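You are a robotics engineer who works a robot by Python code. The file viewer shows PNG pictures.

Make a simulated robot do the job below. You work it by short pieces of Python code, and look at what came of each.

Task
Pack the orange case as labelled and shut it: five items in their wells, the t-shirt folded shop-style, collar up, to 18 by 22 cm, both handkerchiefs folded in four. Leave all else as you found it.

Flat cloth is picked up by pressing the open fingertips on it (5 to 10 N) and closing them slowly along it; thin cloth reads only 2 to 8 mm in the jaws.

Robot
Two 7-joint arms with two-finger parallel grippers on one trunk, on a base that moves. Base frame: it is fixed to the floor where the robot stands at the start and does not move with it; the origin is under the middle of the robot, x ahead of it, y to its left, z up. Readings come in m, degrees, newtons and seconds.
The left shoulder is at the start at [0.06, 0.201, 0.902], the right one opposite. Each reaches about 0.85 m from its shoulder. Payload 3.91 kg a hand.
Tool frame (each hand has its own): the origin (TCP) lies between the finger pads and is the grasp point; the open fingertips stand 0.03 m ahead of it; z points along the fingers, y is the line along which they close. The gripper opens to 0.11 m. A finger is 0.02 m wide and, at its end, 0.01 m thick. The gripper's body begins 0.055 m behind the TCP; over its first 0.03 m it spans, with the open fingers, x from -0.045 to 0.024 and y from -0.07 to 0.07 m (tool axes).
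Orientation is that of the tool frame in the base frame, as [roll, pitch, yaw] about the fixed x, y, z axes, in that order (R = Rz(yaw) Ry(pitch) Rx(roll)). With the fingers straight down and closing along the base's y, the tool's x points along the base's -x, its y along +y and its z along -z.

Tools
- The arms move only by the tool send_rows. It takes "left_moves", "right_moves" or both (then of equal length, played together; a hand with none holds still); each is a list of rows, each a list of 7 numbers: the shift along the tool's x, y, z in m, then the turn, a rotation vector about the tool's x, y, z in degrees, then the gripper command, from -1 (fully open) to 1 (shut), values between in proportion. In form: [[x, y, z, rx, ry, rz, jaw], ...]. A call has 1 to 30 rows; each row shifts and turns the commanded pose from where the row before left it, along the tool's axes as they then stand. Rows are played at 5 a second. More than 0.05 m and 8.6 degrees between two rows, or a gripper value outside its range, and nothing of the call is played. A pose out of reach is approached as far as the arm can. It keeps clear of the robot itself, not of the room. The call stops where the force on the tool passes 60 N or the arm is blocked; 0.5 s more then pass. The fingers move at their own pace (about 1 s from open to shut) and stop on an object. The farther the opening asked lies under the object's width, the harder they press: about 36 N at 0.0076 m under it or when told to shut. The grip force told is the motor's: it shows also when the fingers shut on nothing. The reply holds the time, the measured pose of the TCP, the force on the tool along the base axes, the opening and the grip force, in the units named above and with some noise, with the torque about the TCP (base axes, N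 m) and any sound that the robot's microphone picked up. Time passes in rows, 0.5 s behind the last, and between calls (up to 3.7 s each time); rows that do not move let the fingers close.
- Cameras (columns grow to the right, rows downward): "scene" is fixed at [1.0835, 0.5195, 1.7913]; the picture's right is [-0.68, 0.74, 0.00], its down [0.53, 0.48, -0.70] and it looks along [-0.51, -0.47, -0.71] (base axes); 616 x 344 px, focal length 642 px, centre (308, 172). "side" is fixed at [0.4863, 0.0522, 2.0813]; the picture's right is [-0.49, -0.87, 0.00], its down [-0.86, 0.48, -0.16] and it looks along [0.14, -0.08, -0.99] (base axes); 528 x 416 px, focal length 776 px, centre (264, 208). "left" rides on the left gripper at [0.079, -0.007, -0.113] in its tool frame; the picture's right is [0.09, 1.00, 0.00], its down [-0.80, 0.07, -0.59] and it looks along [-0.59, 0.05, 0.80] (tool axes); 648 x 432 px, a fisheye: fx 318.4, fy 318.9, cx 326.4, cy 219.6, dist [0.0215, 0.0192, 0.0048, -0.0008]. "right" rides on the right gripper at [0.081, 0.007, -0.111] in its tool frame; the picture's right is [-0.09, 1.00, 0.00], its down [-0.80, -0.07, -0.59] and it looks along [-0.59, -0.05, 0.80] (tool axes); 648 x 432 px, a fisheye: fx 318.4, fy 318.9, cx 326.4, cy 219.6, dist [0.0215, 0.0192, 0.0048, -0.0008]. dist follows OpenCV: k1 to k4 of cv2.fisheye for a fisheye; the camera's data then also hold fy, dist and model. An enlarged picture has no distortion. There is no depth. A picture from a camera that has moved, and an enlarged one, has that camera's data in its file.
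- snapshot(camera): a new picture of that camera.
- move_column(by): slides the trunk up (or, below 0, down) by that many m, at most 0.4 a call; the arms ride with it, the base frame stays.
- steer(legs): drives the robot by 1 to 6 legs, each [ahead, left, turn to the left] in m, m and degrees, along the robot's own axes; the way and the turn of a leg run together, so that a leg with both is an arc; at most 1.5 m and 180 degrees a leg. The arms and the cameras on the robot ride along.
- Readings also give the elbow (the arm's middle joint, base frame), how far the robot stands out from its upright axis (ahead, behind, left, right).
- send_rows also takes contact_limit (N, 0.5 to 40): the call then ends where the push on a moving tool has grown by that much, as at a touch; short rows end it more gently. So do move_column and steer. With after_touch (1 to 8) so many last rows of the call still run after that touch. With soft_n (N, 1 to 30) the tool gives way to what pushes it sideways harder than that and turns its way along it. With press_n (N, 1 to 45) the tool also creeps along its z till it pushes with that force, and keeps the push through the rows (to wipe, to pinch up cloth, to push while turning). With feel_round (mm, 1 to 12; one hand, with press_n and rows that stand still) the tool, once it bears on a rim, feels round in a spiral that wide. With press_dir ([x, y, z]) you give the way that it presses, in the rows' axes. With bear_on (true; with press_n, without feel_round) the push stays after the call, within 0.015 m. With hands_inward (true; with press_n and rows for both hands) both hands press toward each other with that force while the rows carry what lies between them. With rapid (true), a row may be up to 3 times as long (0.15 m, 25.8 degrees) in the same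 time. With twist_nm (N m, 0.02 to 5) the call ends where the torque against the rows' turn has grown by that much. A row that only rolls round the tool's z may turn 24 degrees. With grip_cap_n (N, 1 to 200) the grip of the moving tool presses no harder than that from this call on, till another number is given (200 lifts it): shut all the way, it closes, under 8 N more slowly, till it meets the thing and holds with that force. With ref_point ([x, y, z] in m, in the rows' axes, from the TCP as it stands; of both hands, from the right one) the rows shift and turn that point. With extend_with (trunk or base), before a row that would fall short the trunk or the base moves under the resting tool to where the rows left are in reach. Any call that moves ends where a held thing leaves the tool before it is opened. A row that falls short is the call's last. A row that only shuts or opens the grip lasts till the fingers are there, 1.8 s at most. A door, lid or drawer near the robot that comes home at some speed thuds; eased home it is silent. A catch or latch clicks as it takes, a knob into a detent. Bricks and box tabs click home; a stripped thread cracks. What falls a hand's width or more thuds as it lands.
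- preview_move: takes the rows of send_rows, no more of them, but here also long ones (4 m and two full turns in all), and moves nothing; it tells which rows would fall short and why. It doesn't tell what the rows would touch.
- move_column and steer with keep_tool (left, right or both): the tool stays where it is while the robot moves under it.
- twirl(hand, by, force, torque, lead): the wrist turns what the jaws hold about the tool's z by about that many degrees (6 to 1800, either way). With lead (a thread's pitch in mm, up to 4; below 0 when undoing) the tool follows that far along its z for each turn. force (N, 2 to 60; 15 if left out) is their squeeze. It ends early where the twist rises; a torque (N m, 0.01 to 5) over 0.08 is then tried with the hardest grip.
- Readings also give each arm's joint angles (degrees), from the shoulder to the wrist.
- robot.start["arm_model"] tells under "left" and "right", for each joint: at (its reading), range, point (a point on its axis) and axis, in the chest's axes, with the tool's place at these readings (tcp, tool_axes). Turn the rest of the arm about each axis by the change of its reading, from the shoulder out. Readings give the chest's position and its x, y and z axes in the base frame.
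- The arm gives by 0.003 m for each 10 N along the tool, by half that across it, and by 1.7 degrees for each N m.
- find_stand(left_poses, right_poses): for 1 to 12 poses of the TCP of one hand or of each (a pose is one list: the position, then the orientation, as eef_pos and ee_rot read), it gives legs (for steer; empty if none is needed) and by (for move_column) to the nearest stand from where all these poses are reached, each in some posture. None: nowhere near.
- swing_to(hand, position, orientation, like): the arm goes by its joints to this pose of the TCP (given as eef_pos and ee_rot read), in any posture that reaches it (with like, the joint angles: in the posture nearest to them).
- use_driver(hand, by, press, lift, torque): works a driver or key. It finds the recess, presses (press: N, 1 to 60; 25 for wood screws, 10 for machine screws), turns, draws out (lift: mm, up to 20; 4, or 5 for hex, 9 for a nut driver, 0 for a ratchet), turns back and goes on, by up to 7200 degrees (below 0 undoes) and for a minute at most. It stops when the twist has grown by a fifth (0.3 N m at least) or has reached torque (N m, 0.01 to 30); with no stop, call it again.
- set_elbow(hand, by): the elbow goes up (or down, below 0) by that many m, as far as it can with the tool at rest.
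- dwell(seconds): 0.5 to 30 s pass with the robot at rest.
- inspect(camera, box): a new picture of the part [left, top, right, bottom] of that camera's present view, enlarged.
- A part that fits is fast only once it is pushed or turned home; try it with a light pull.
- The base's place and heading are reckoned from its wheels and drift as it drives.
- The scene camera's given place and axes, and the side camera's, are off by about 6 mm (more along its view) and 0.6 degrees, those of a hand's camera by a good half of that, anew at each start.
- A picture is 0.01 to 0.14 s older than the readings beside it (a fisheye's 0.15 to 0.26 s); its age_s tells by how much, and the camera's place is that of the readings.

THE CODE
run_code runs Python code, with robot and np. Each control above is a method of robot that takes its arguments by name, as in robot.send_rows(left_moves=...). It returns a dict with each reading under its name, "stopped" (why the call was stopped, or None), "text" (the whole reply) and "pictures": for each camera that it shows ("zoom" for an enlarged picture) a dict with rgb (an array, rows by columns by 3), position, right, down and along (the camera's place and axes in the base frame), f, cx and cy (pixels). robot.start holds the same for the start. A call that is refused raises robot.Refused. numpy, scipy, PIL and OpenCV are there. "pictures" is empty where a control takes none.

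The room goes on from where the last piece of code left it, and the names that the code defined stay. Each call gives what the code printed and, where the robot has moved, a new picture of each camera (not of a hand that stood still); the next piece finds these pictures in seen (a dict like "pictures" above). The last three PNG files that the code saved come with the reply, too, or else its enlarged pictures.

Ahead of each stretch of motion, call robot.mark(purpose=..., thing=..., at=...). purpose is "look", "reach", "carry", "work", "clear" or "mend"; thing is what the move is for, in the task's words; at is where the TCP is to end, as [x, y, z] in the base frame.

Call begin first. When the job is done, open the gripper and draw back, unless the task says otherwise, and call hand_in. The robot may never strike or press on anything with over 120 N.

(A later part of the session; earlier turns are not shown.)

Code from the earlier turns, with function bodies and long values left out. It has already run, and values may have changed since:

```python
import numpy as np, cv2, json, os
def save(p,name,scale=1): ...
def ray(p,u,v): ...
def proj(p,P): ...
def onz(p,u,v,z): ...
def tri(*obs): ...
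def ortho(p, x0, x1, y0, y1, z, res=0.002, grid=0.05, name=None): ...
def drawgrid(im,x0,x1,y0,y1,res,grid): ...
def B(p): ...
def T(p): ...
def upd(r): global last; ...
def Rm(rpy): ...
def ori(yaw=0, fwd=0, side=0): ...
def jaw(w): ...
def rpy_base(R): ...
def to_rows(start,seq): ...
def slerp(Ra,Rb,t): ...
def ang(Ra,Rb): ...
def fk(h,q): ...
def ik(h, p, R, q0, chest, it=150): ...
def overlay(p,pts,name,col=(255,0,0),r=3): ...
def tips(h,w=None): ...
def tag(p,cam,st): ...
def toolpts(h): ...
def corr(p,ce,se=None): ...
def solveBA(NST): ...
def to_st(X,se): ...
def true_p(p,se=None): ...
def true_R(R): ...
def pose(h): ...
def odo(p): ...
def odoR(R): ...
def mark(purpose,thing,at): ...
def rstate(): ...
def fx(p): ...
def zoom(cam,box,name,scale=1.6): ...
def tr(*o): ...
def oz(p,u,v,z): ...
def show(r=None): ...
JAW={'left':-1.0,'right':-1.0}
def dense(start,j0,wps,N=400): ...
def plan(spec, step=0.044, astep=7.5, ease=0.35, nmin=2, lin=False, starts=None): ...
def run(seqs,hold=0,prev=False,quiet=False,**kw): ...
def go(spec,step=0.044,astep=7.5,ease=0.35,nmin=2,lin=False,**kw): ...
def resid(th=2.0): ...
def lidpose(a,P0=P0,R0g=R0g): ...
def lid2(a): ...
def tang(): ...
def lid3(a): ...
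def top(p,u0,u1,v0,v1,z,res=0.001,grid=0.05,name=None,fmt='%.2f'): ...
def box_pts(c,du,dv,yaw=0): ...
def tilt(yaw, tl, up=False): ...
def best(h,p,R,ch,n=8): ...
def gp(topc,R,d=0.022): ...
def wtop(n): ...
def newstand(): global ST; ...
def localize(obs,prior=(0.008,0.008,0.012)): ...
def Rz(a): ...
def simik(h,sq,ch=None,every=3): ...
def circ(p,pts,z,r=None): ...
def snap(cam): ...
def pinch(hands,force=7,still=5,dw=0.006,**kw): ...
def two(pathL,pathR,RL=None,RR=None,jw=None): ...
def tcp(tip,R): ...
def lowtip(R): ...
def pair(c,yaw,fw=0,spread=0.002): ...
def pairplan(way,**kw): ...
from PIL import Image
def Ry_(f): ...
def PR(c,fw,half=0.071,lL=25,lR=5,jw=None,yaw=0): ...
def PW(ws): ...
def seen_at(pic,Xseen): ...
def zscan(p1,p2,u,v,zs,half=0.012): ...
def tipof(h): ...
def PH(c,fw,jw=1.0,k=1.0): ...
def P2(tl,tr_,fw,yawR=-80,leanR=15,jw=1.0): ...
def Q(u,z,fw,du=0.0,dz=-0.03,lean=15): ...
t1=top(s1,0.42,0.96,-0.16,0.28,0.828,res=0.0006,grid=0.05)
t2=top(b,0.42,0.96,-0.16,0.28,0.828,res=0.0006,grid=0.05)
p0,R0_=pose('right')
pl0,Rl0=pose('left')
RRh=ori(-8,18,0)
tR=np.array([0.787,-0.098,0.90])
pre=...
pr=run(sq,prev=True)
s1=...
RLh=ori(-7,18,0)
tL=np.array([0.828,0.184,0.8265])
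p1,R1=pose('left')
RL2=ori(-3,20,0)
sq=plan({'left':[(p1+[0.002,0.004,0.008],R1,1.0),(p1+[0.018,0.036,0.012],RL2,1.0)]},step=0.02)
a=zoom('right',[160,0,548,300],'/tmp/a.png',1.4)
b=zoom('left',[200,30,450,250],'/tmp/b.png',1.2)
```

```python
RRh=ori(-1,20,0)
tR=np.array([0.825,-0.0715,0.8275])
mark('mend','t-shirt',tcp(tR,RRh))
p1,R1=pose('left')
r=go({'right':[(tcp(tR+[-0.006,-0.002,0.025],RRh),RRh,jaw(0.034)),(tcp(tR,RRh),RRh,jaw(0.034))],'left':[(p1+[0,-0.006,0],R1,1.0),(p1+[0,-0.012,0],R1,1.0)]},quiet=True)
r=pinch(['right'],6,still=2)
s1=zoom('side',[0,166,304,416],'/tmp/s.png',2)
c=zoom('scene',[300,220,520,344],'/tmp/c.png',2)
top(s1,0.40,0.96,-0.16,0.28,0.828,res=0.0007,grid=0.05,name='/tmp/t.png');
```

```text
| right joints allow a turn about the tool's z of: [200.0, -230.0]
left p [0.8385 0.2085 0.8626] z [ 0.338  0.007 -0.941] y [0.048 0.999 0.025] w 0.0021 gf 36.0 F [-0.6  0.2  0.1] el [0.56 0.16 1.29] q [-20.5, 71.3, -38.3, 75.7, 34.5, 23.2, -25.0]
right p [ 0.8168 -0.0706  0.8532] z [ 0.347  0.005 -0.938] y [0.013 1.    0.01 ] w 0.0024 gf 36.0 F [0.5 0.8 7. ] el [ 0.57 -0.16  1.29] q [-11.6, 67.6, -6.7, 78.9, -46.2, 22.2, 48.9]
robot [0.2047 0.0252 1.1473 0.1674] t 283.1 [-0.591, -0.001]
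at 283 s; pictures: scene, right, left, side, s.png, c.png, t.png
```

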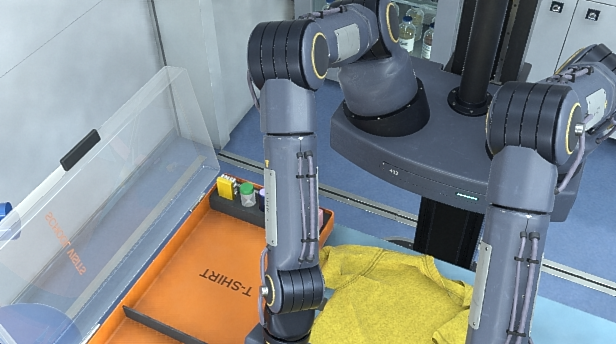

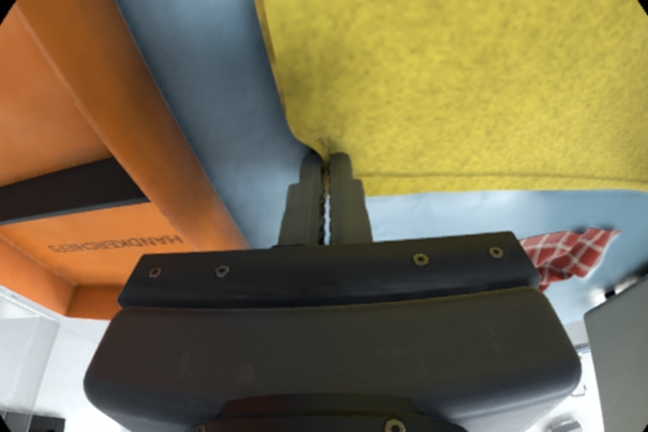

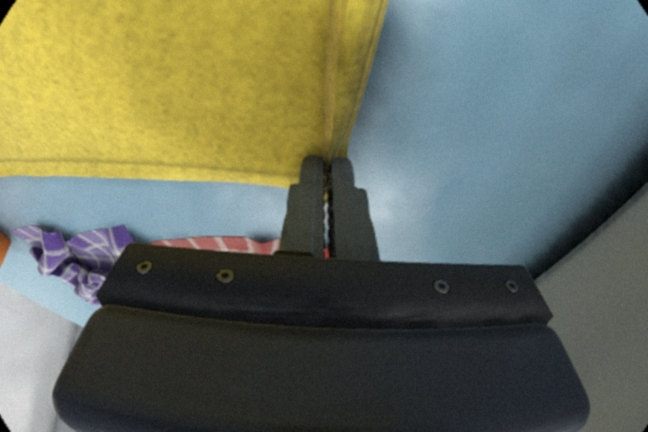

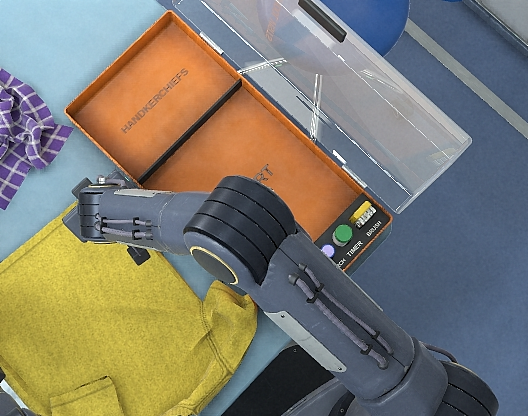

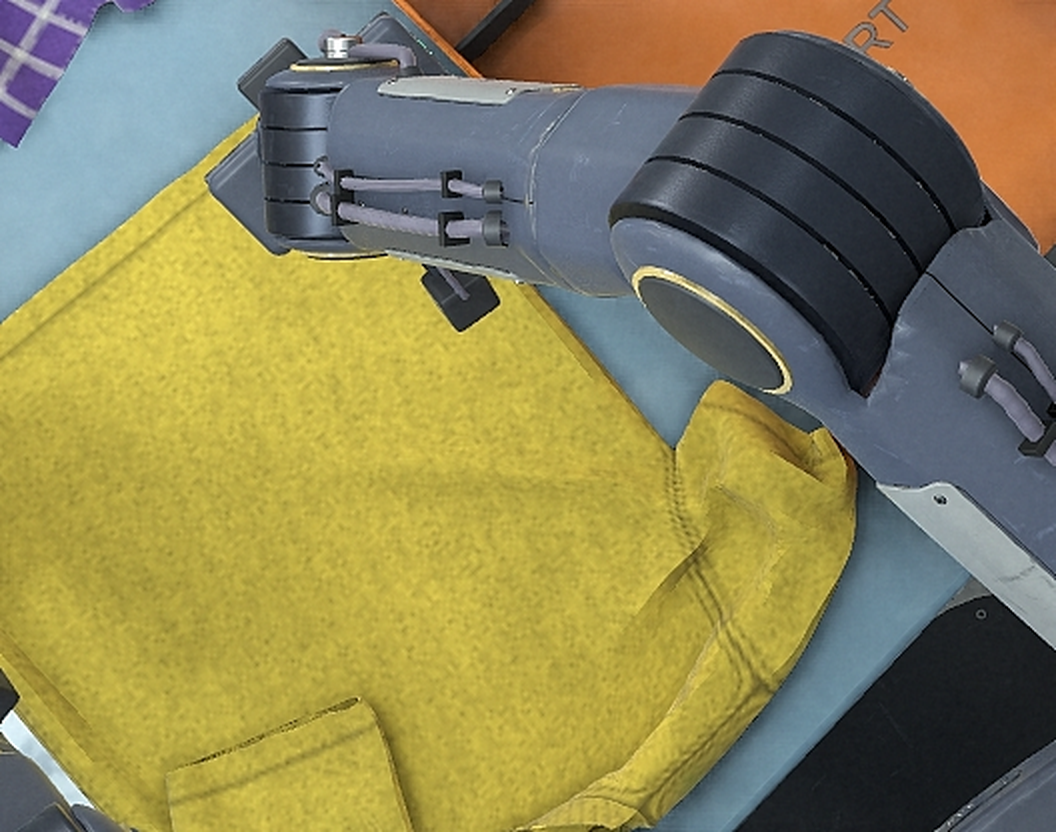

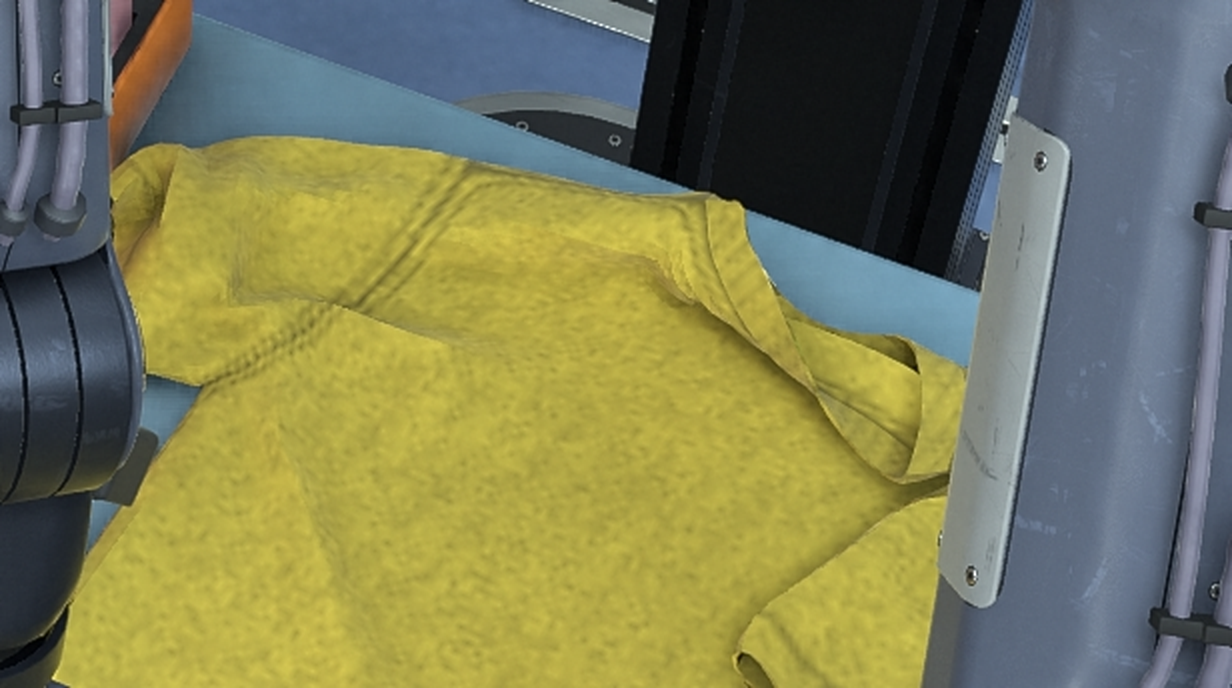

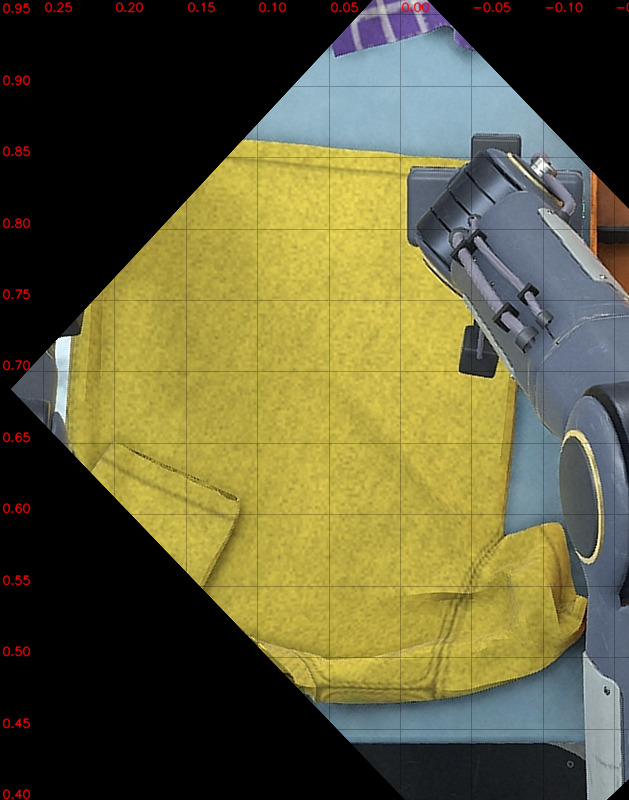

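```python
RH=ori(0,26,0)
tl0=tipof('left'); tr0=tipof('right')
tl1=np.array([0.888,0.237,0.836]); tr1=np.array([0.888,-0.044,0.836])
mark('mend','t-shirt',tcp(tr1,RH))
Rl0=pose('left')[1]; Rr0=pose('right')[1]
sq=plan({'left':[(tcp(tl0+[0.004,0.002,0.008],Rl0),Rl0,1.0),(tcp(tl1,RH),RH,1.0)],'right':[(tcp(tr0+[0.004,0.002,0.016],Rr0),Rr0,1.0),(tcp(tr1,RH),RH,1.0)]},step=0.03)
r=run(sq,hold=2)
s1=zoom('side',[0,166,304,416],'/tmp/s.png',2)
c=zoom('scene',[300,220,520,344],'/tmp/c.png',2)
b=zoom('left',[60,0,500,200],'/tmp/b.png',1.4)
```

```text
| left joints allow a turn about the tool's z of: [210.0, -220.0]
  | right joints allow a turn about the tool's z of: [190.0, -230.0]
left p [0.8753 0.2366 0.8634] z [ 0.437  0.001 -0.9  ] y [0.002 1.    0.002] w 0.0021 gf 35.8 F [-1.  -0.1  0. ] el [0.57 0.19 1.27] q [-14.3, 71.5, -35.0, 70.7, 35.7, 18.9, -27.3]
right p [ 0.8741 -0.0443  0.8588] z [ 0.434 -0.004 -0.901] y [ 0.005  1.    -0.002] w 0.0024 gf 35.8 F [-0.   0.3 -0.3] el [ 0.58 -0.14  1.26] q [-13.0, 73.6, -6.3, 65.9, -45.6, 24.8, 47.5]
robot [0.2055 0.0253 1.1473 0.1674] t 284.6 [-0.591, -0.001]
at 285 s; pictures: scene, right, left, side, s.png, c.png, b.png
```

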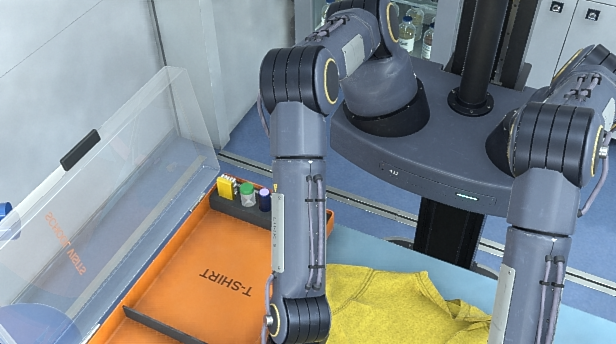

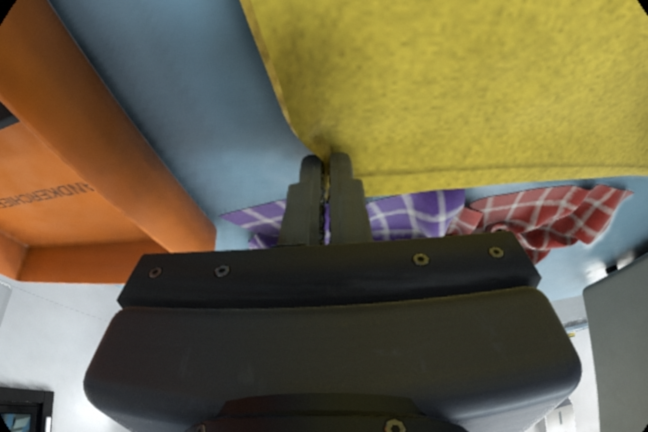

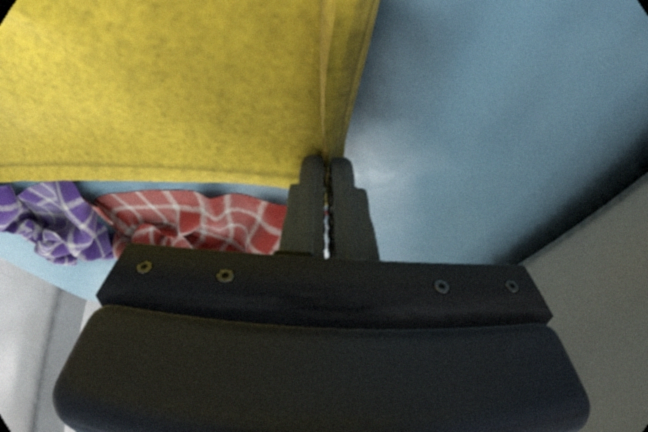

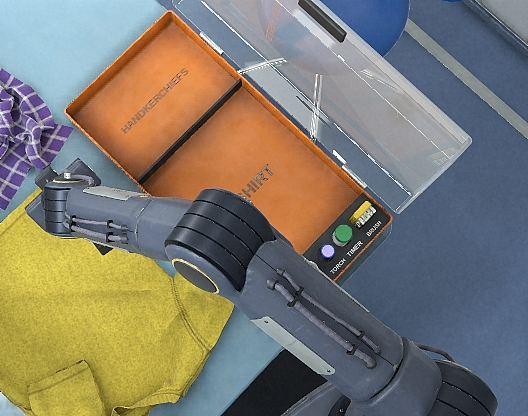

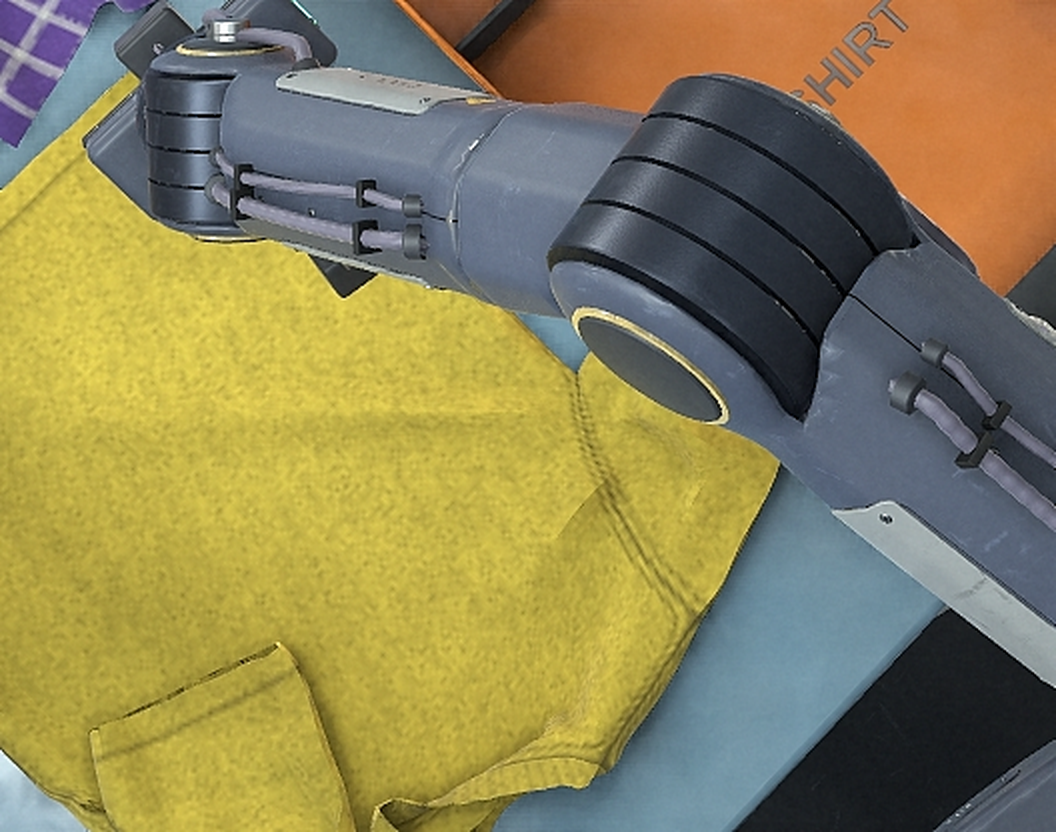

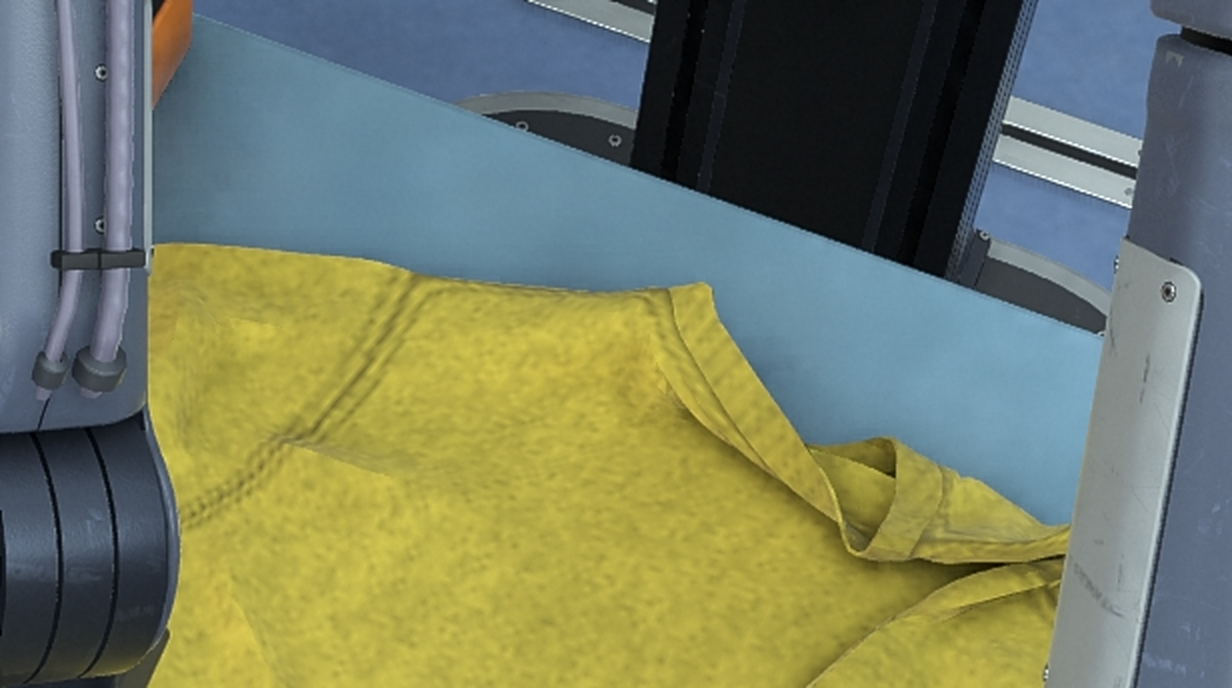

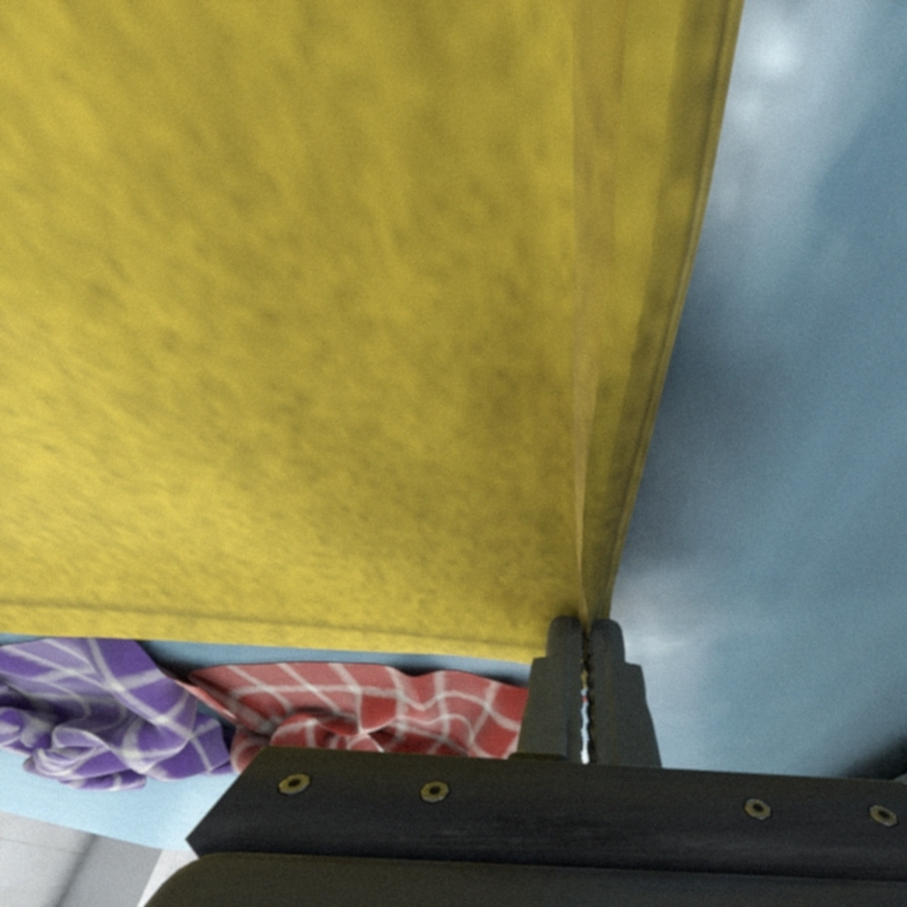

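```python
ts=[top(x,0.42,0.96,-0.16,0.30,0.826,res=0.0007,grid=0.05) for x in (s1,c)]
Image.fromarray(np.hstack(ts)).save('/tmp/t.png')
print('pitR',oz(s1,578,372,0.826),'shoulder pt R',oz(s1,703,612,0.83), tr((s1,703,612),(c,415,276)),'collar tip R',tr((s1,597,778),(c,712,288)),'collar tip L',tr((s1,375,812),(c,852,552)))
```

```text
pitR [ 0.6451 -0.0672  0.826 ] shoulder pt R [ 0.5213 -0.0279  0.83  ] (array([ 0.5209, -0.0265,  0.8286]), [1.3, 1.3]) collar tip R (array([0.5017, 0.063 , 0.8508]), [4.2, 4.2]) collar tip L (array([0.5676, 0.1384, 0.8427]), [3.8, 3.8])
at 285 s; pictures: t.png
```

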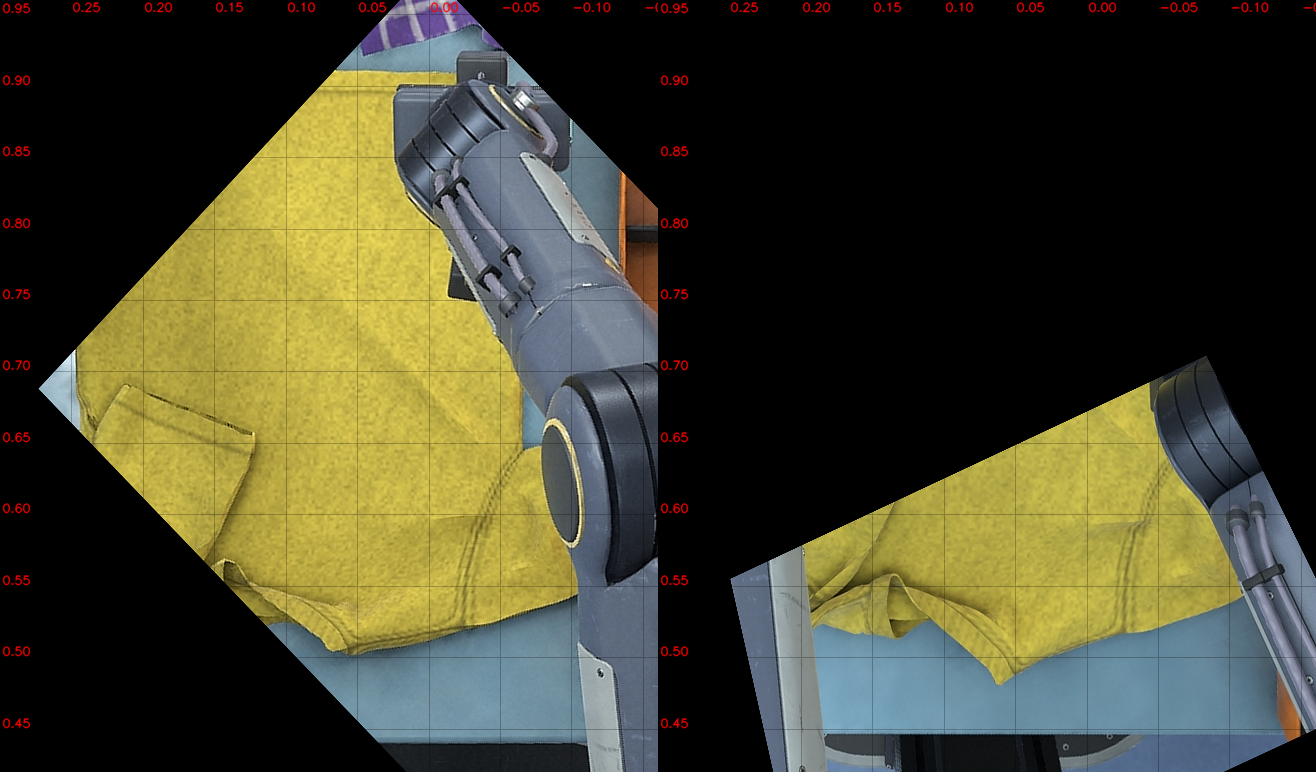

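```python
cv=0.096; U=0.888
def arc(s):  # s=+1 left, -1 right
    pts=[(0.134,0.850,0),(0.116,0.866,2),(0.094,0.874,4),(0.072,0.872,6),(0.052,0.860,8),(0.041,0.845,10),(0.038,0.835,10)]
    out=[]
    for x,z,l in pts:
        R=ori(0,26,s*l); out.append((tcp((U,cv+s*x,z),R),R,1.0))
    p,R,_=out[-1]
    out+=[(p,R,jaw(0.012)),(p+[0,-s*0.002,0.001],R,jaw(0.024)),(p+[0,-s*0.004,0.004],R,jaw(0.028)),(p+[-0.004,-s*0.005,0.022],R,jaw(0.028))]
    return out
aR=arc(-1); aL=arc(+1)
RRs=ori(25,0,0); RLs=ori(-15,5,0)
JAW_=dict(JAW); JAW['right']=JAW['left']=jaw(0.028)
tvR=plan({'right':[(aR[-1][0]+[-0.03,-0.02,0.05],ori(2,22,-6),jaw(0.03)),((0.72,-0.045,0.96),ori(13,10,0),jaw(0.034)),((0.585,-0.09,0.94),RRs,jaw(0.036))]},starts={'right':aR[-1][:2]})['right']
tvL=plan({'left':[(aL[-1][0]+[-0.03,0.015,0.05],ori(-2,22,6),jaw(0.03)),((0.66,0.185,0.95),RLs,jaw(0.036))]},starts={'left':aL[-1][:2]})['left']
JAW.update(JAW_)
sR=aR+tvR; sL=[(pose('left')[0],pose('left')[1],1.0)]*13+aL+tvL
sR+=[sR[-1]]*(len(sL)-len(sR))
print(len(sL))
mark('mend','t-shirt',aR[6][0])
pr=run({'left':sL,'right':sR},prev=True)
if 'every row' in pr['text']:
    n1=13+len(aL)+2
    r=run({'left':sL[:13],'right':sR[:13]},quiet=True) if False else None
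    r=run({'left':sL,'right':sR})
    s1=zoom('side',[0,166,304,416],'/tmp/s.png',2)
    a=zoom('right',[160,0,548,300],'/tmp/a.png',1.4)
    b=zoom('left',[100,0,500,300],'/tmp/b.png',1.4)
```

```text
32
32 rows; every row is in reach
  | left joints allow a turn about the tool's z of: [210.0, -230.0]
  | right joints allow a turn about the tool's z of: [230.0, -220.0]
left p [0.6598 0.1854 0.9509] z [ 0.088 -0.002 -0.996] y [0.261 0.965 0.021] w 0.0367 gf 0.0 F [-0.2  0.1 -0.3] el [0.46 0.14 1.41] q [-40.7, 50.5, -46.4, 108.4, 26.6, 31.6, -31.2]
right p [ 0.5849 -0.0906  0.9404] z [-0.005 -0.001 -1.   ] y [-0.424  0.906  0.002] w 0.035 gf 0.1 F [-0.  -0.4 -0.6] el [ 0.48 -0.23  1.4 ] q [-9.6, 39.7, 5.2, 118.6, -42.7, 34.7, 27.1]
robot [0.2042 0.0248 1.1465 0.1674] t 293.6 [-0.591, -0.001]
at 294 s; pictures: scene, right, left, side, s.png, a.png, b.png
```

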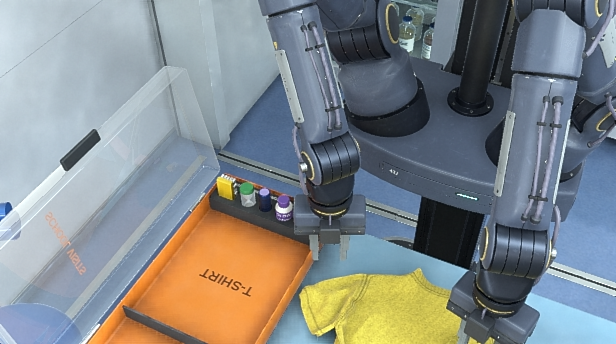

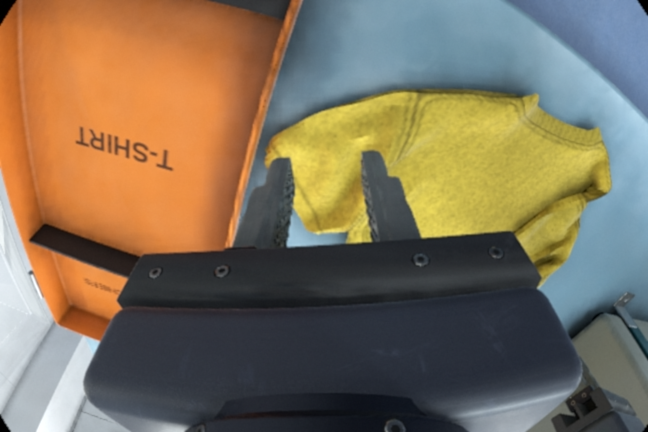

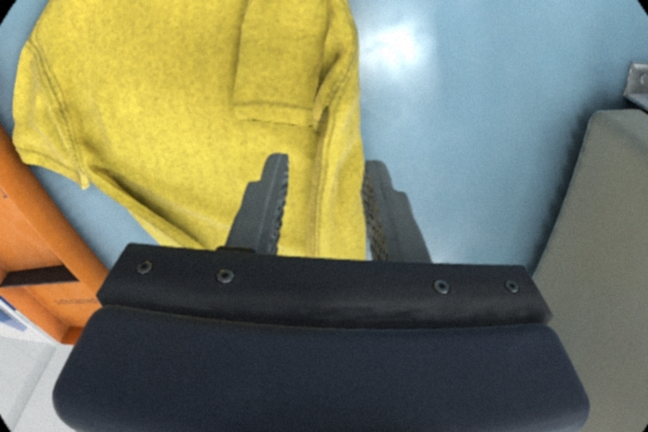

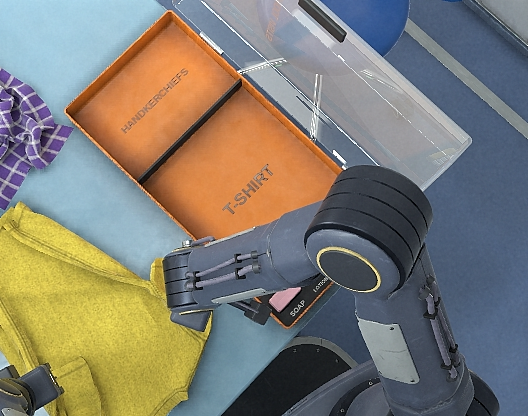

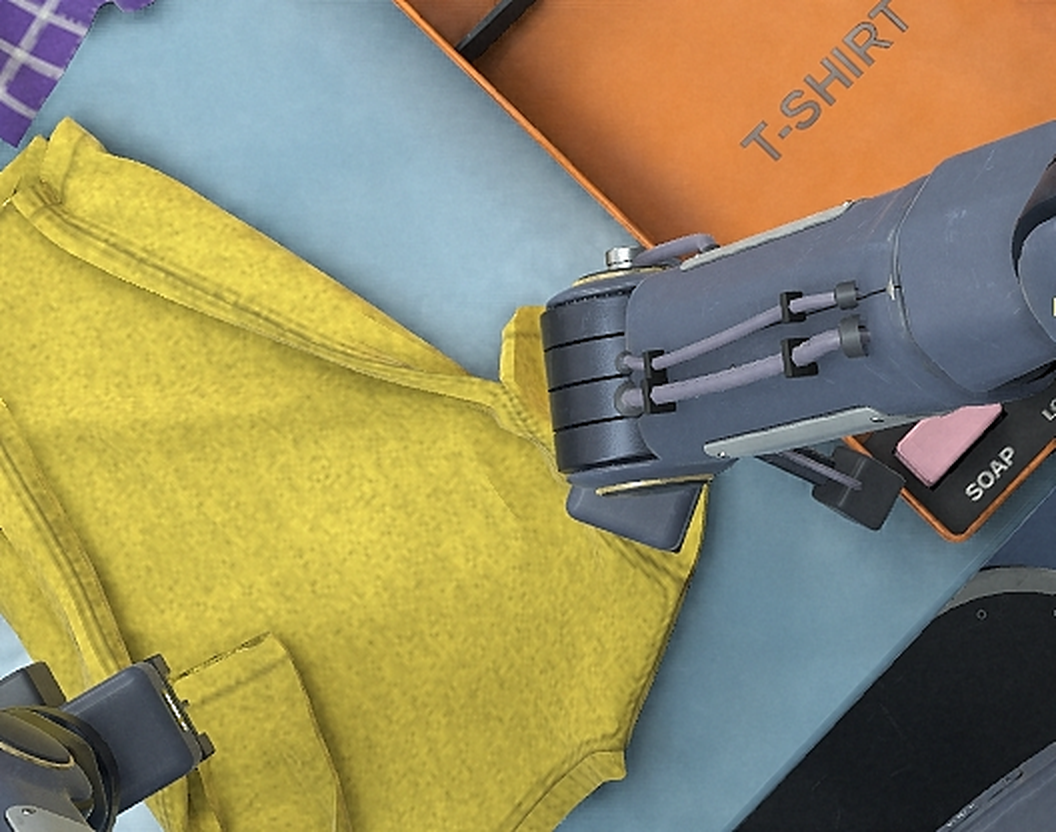

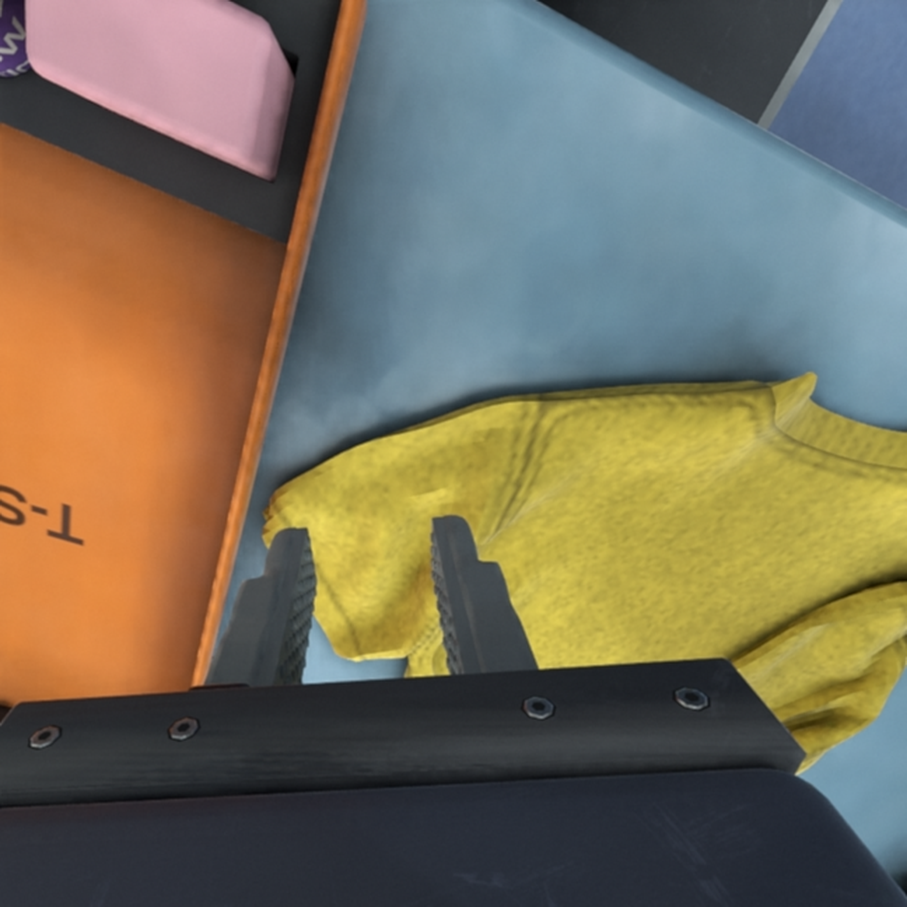

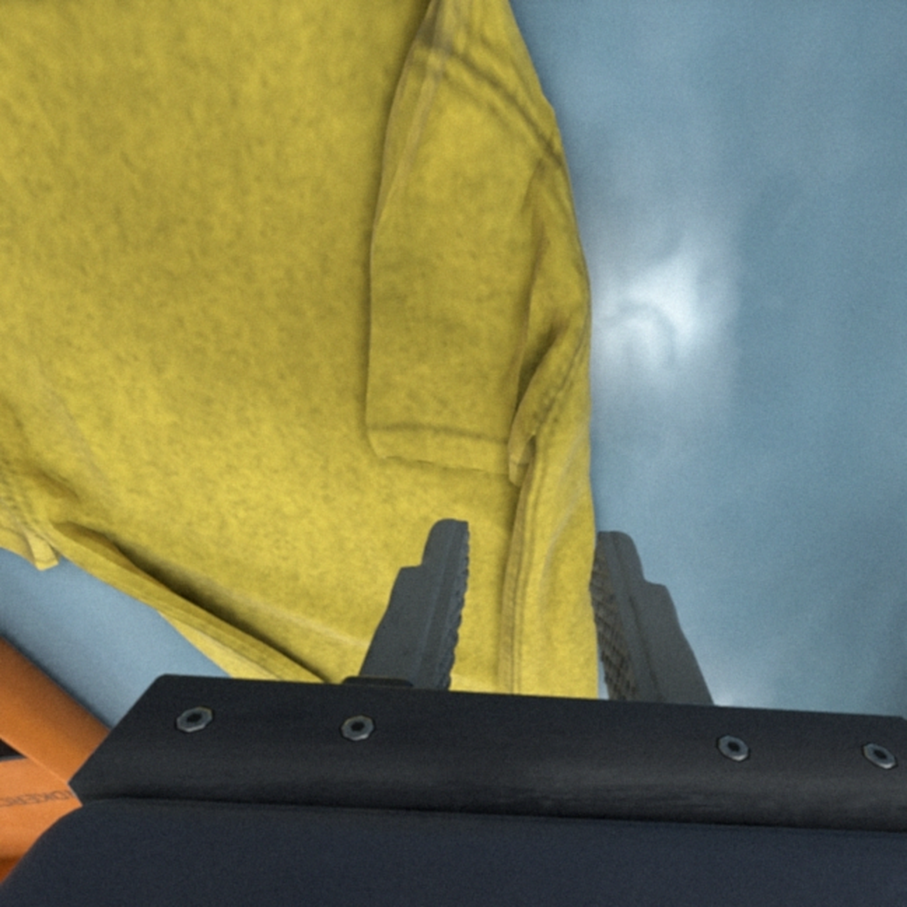

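```python
a2=zoom('right',[330,40,640,300],'/tmp/a2.png',1.4)
b2=zoom('left',[0,0,420,260],'/tmp/b2.png',1.4)
c=zoom('scene',[280,240,500,344],'/tmp/c.png',2)
ts=[top(x,0.42,0.96,-0.16,0.28,0.83,res=0.0008,grid=0.05) for x in (b2,s1,a2)]
Image.fromarray(np.hstack(ts)).save('/tmp/t.png')
```

```text
at 294 s; pictures: b2.png, c.png, t.png
```

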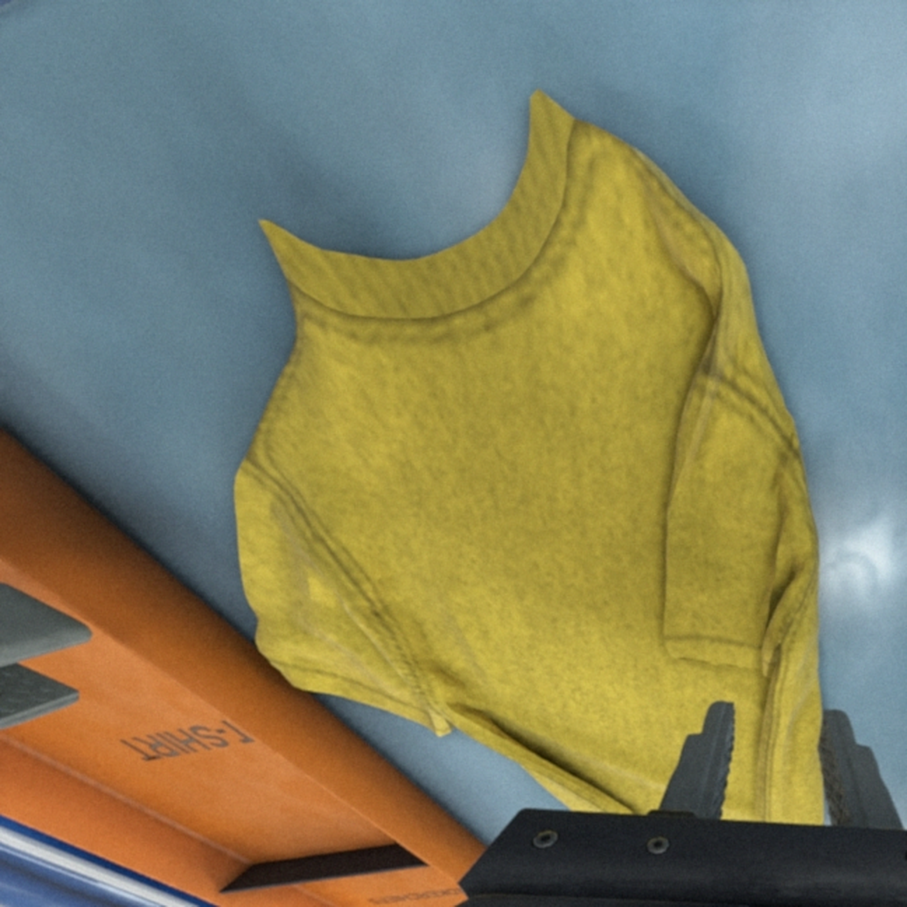

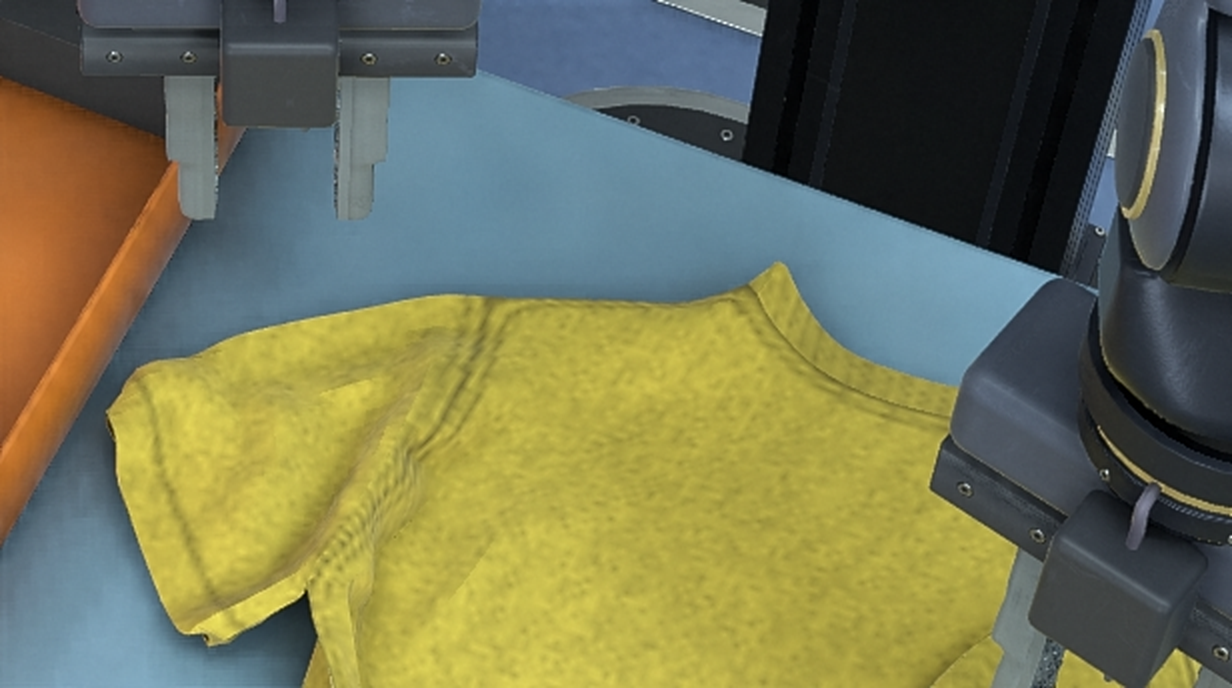

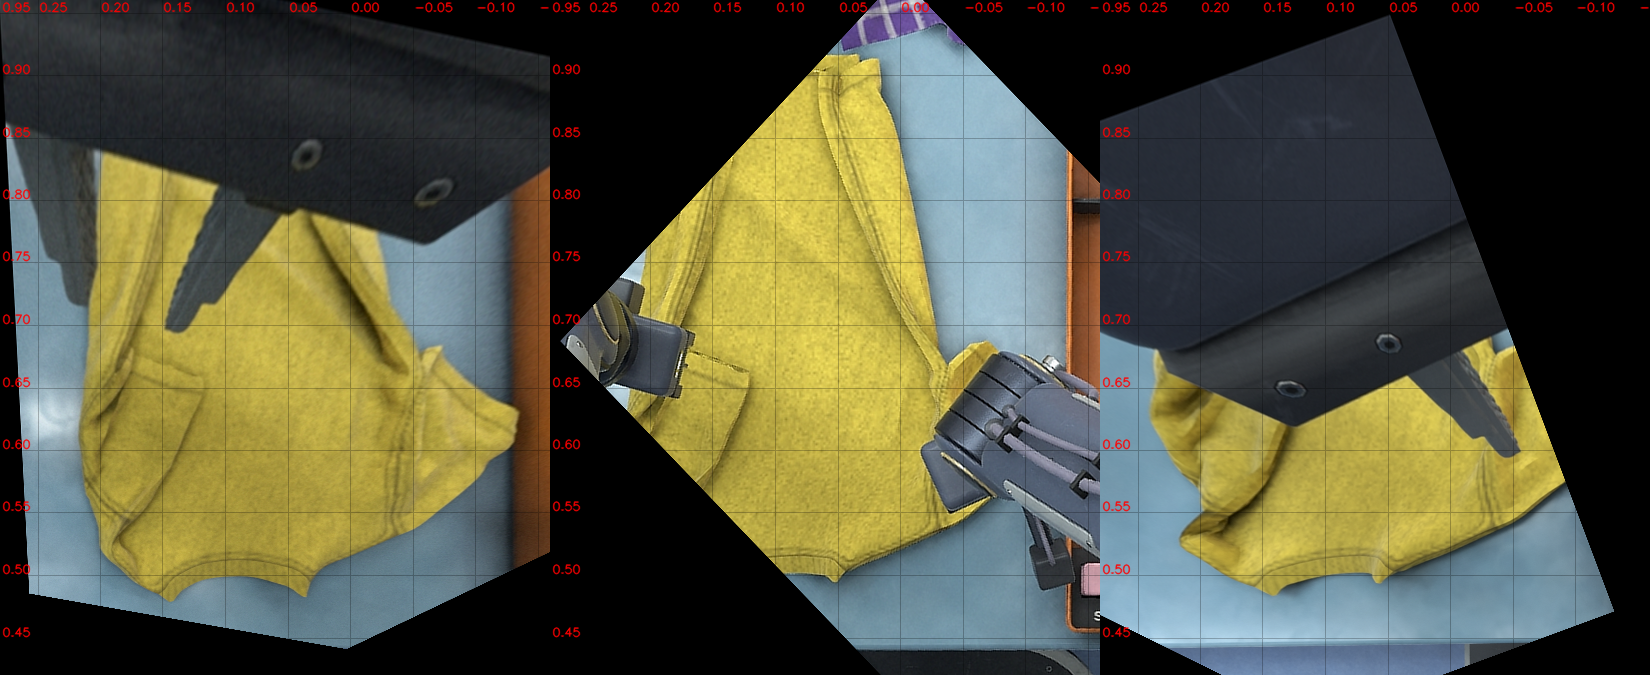

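```python
print('collar R',tr((b2,261,219),(c,780,263),(s1,625,778),(a,810,373)))
i2=Image.open('/tmp/a2.png'); print(i2.size)
print('shoulder R',tr((b2,250,460),(c,490,299),(a,541,402)))
print('cuff R top',tr((c,108,412),(a,266,540)),'cuff R low',tr((c,212,644),(a,358,659),(b2,443,735)))
print('cuff L top',tr((b2,672,657),(s1,268,632),(b,378,455)))
print('pit R',tr((c,307,590),(s1,500,385)))
print('collar L',oz(b2,538,91,0.845),oz(b2,538,91,0.83))
```

```text
collar R (array([0.4929, 0.0491, 0.8442]), [4.0, 1.5, 1.8, 3.7])
(907, 907)
shoulder R (array([ 0.5366, -0.0339,  0.8316]), [2.8, 2.7, 3.4])
cuff R top (array([ 0.6315, -0.1226,  0.8378]), [0.8, 0.8]) cuff R low (array([ 0.6847, -0.0616,  0.8327]), [3.8, 1.0, 4.3])
cuff L top (array([0.6596, 0.1199, 0.8313]), [1.9, 3.7, 1.9])
pit R (array([ 0.6655, -0.038 ,  0.8435]), [0.7, 0.7])
collar L [0.4856 0.1483 0.845 ] [0.4792 0.1447 0.83  ]
at 294 s; pictures: none, as the robot has not moved
```

View /tmp/a2.png

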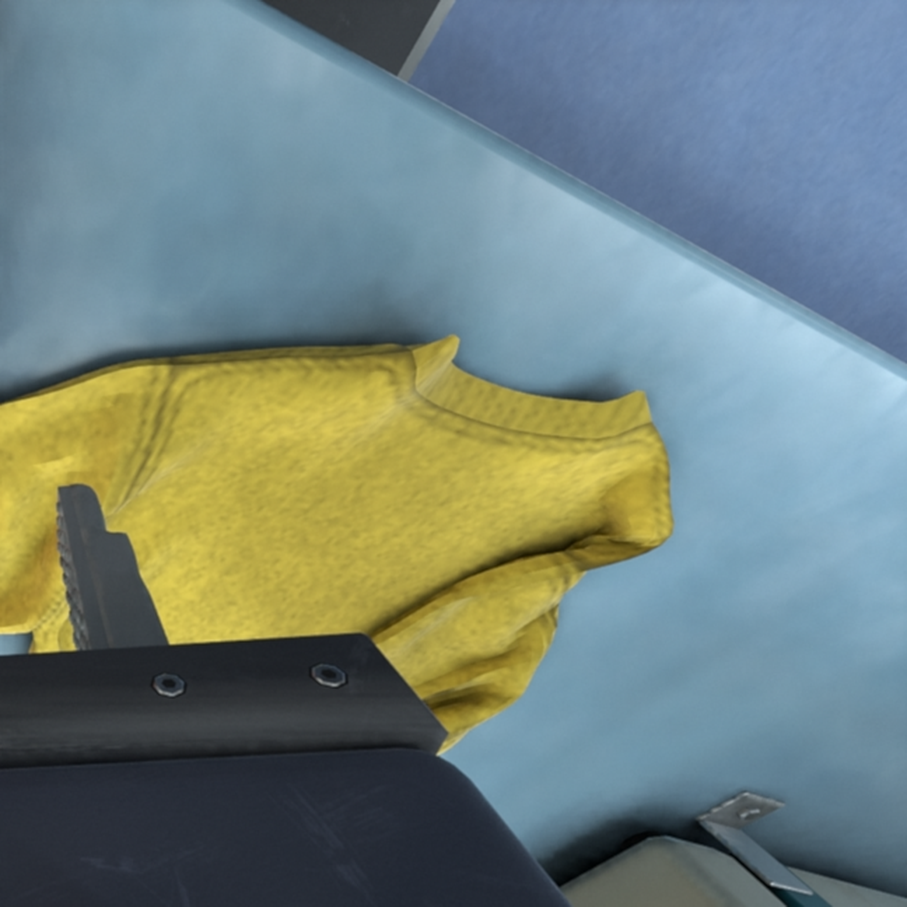

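```python
s2=zoom('side',[60,300,200,416],'/tmp/s2.png',2)
c2=zoom('scene',[360,255,470,344],'/tmp/c2.png',2)
b3=zoom('left',[200,0,380,100],'/tmp/b3.png',1.6)
zs=np.arange(0.82,0.875,0.001)
for u in (0.52,0.54,0.56,0.58,0.60,0.62):
    print(u,[zscan(s2,c2,u,v,zs,0.012) for v in (0.04,0.08,0.11)],[zscan(b3,s2,u,v,zs,0.012) for v in (0.08,0.11)])
```

```text
0.52 [(np.float64(0.84), np.float64(0.54)), (np.float64(0.826), np.float64(0.7)), (np.float64(0.825), np.float64(0.17))] [(np.float64(0.82), np.float64(0.0)), (np.float64(0.82), np.float64(0.0))]
0.54 [(np.float64(0.83), np.float64(0.42)), (np.float64(0.824), np.float64(0.9)), (np.float64(0.865), np.float64(0.25))] [(np.float64(0.82), np.float64(0.0)), (np.float64(0.82), np.float64(0.0))]
0.56 [(np.float64(0.825), np.float64(0.88)), (np.float64(0.824), np.float64(0.94)), (np.float64(0.823), np.float64(0.95))] [(np.float64(0.82), np.float64(0.0)), (np.float64(0.843), np.float64(0.07))]
0.58 [(np.float64(0.824), np.float64(0.97)), (np.float64(0.824), np.float64(0.95)), (np.float64(0.823), np.float64(0.94))] [(np.float64(0.82), np.float64(0.0)), (np.float64(0.867), np.float64(0.2))]
0.6 [(np.float64(0.824), np.float64(0.97)), (np.float64(0.824), np.float64(0.95)), (np.float64(0.823), np.float64(0.96))] [(np.float64(0.821), np.float64(0.01)), (np.float64(0.82), np.float64(0.22))]
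0.62 [(np.float64(0.824), np.float64(0.98)), (np.float64(0.841), np.float64(0.25)), (np.float64(0.849), np.float64(0.4))] [(np.float64(0.839), np.float64(0.11)), (np.float64(0.857), np.float64(0.15))]
at 294 s; pictures: s2.png, c2.png, b3.png
```

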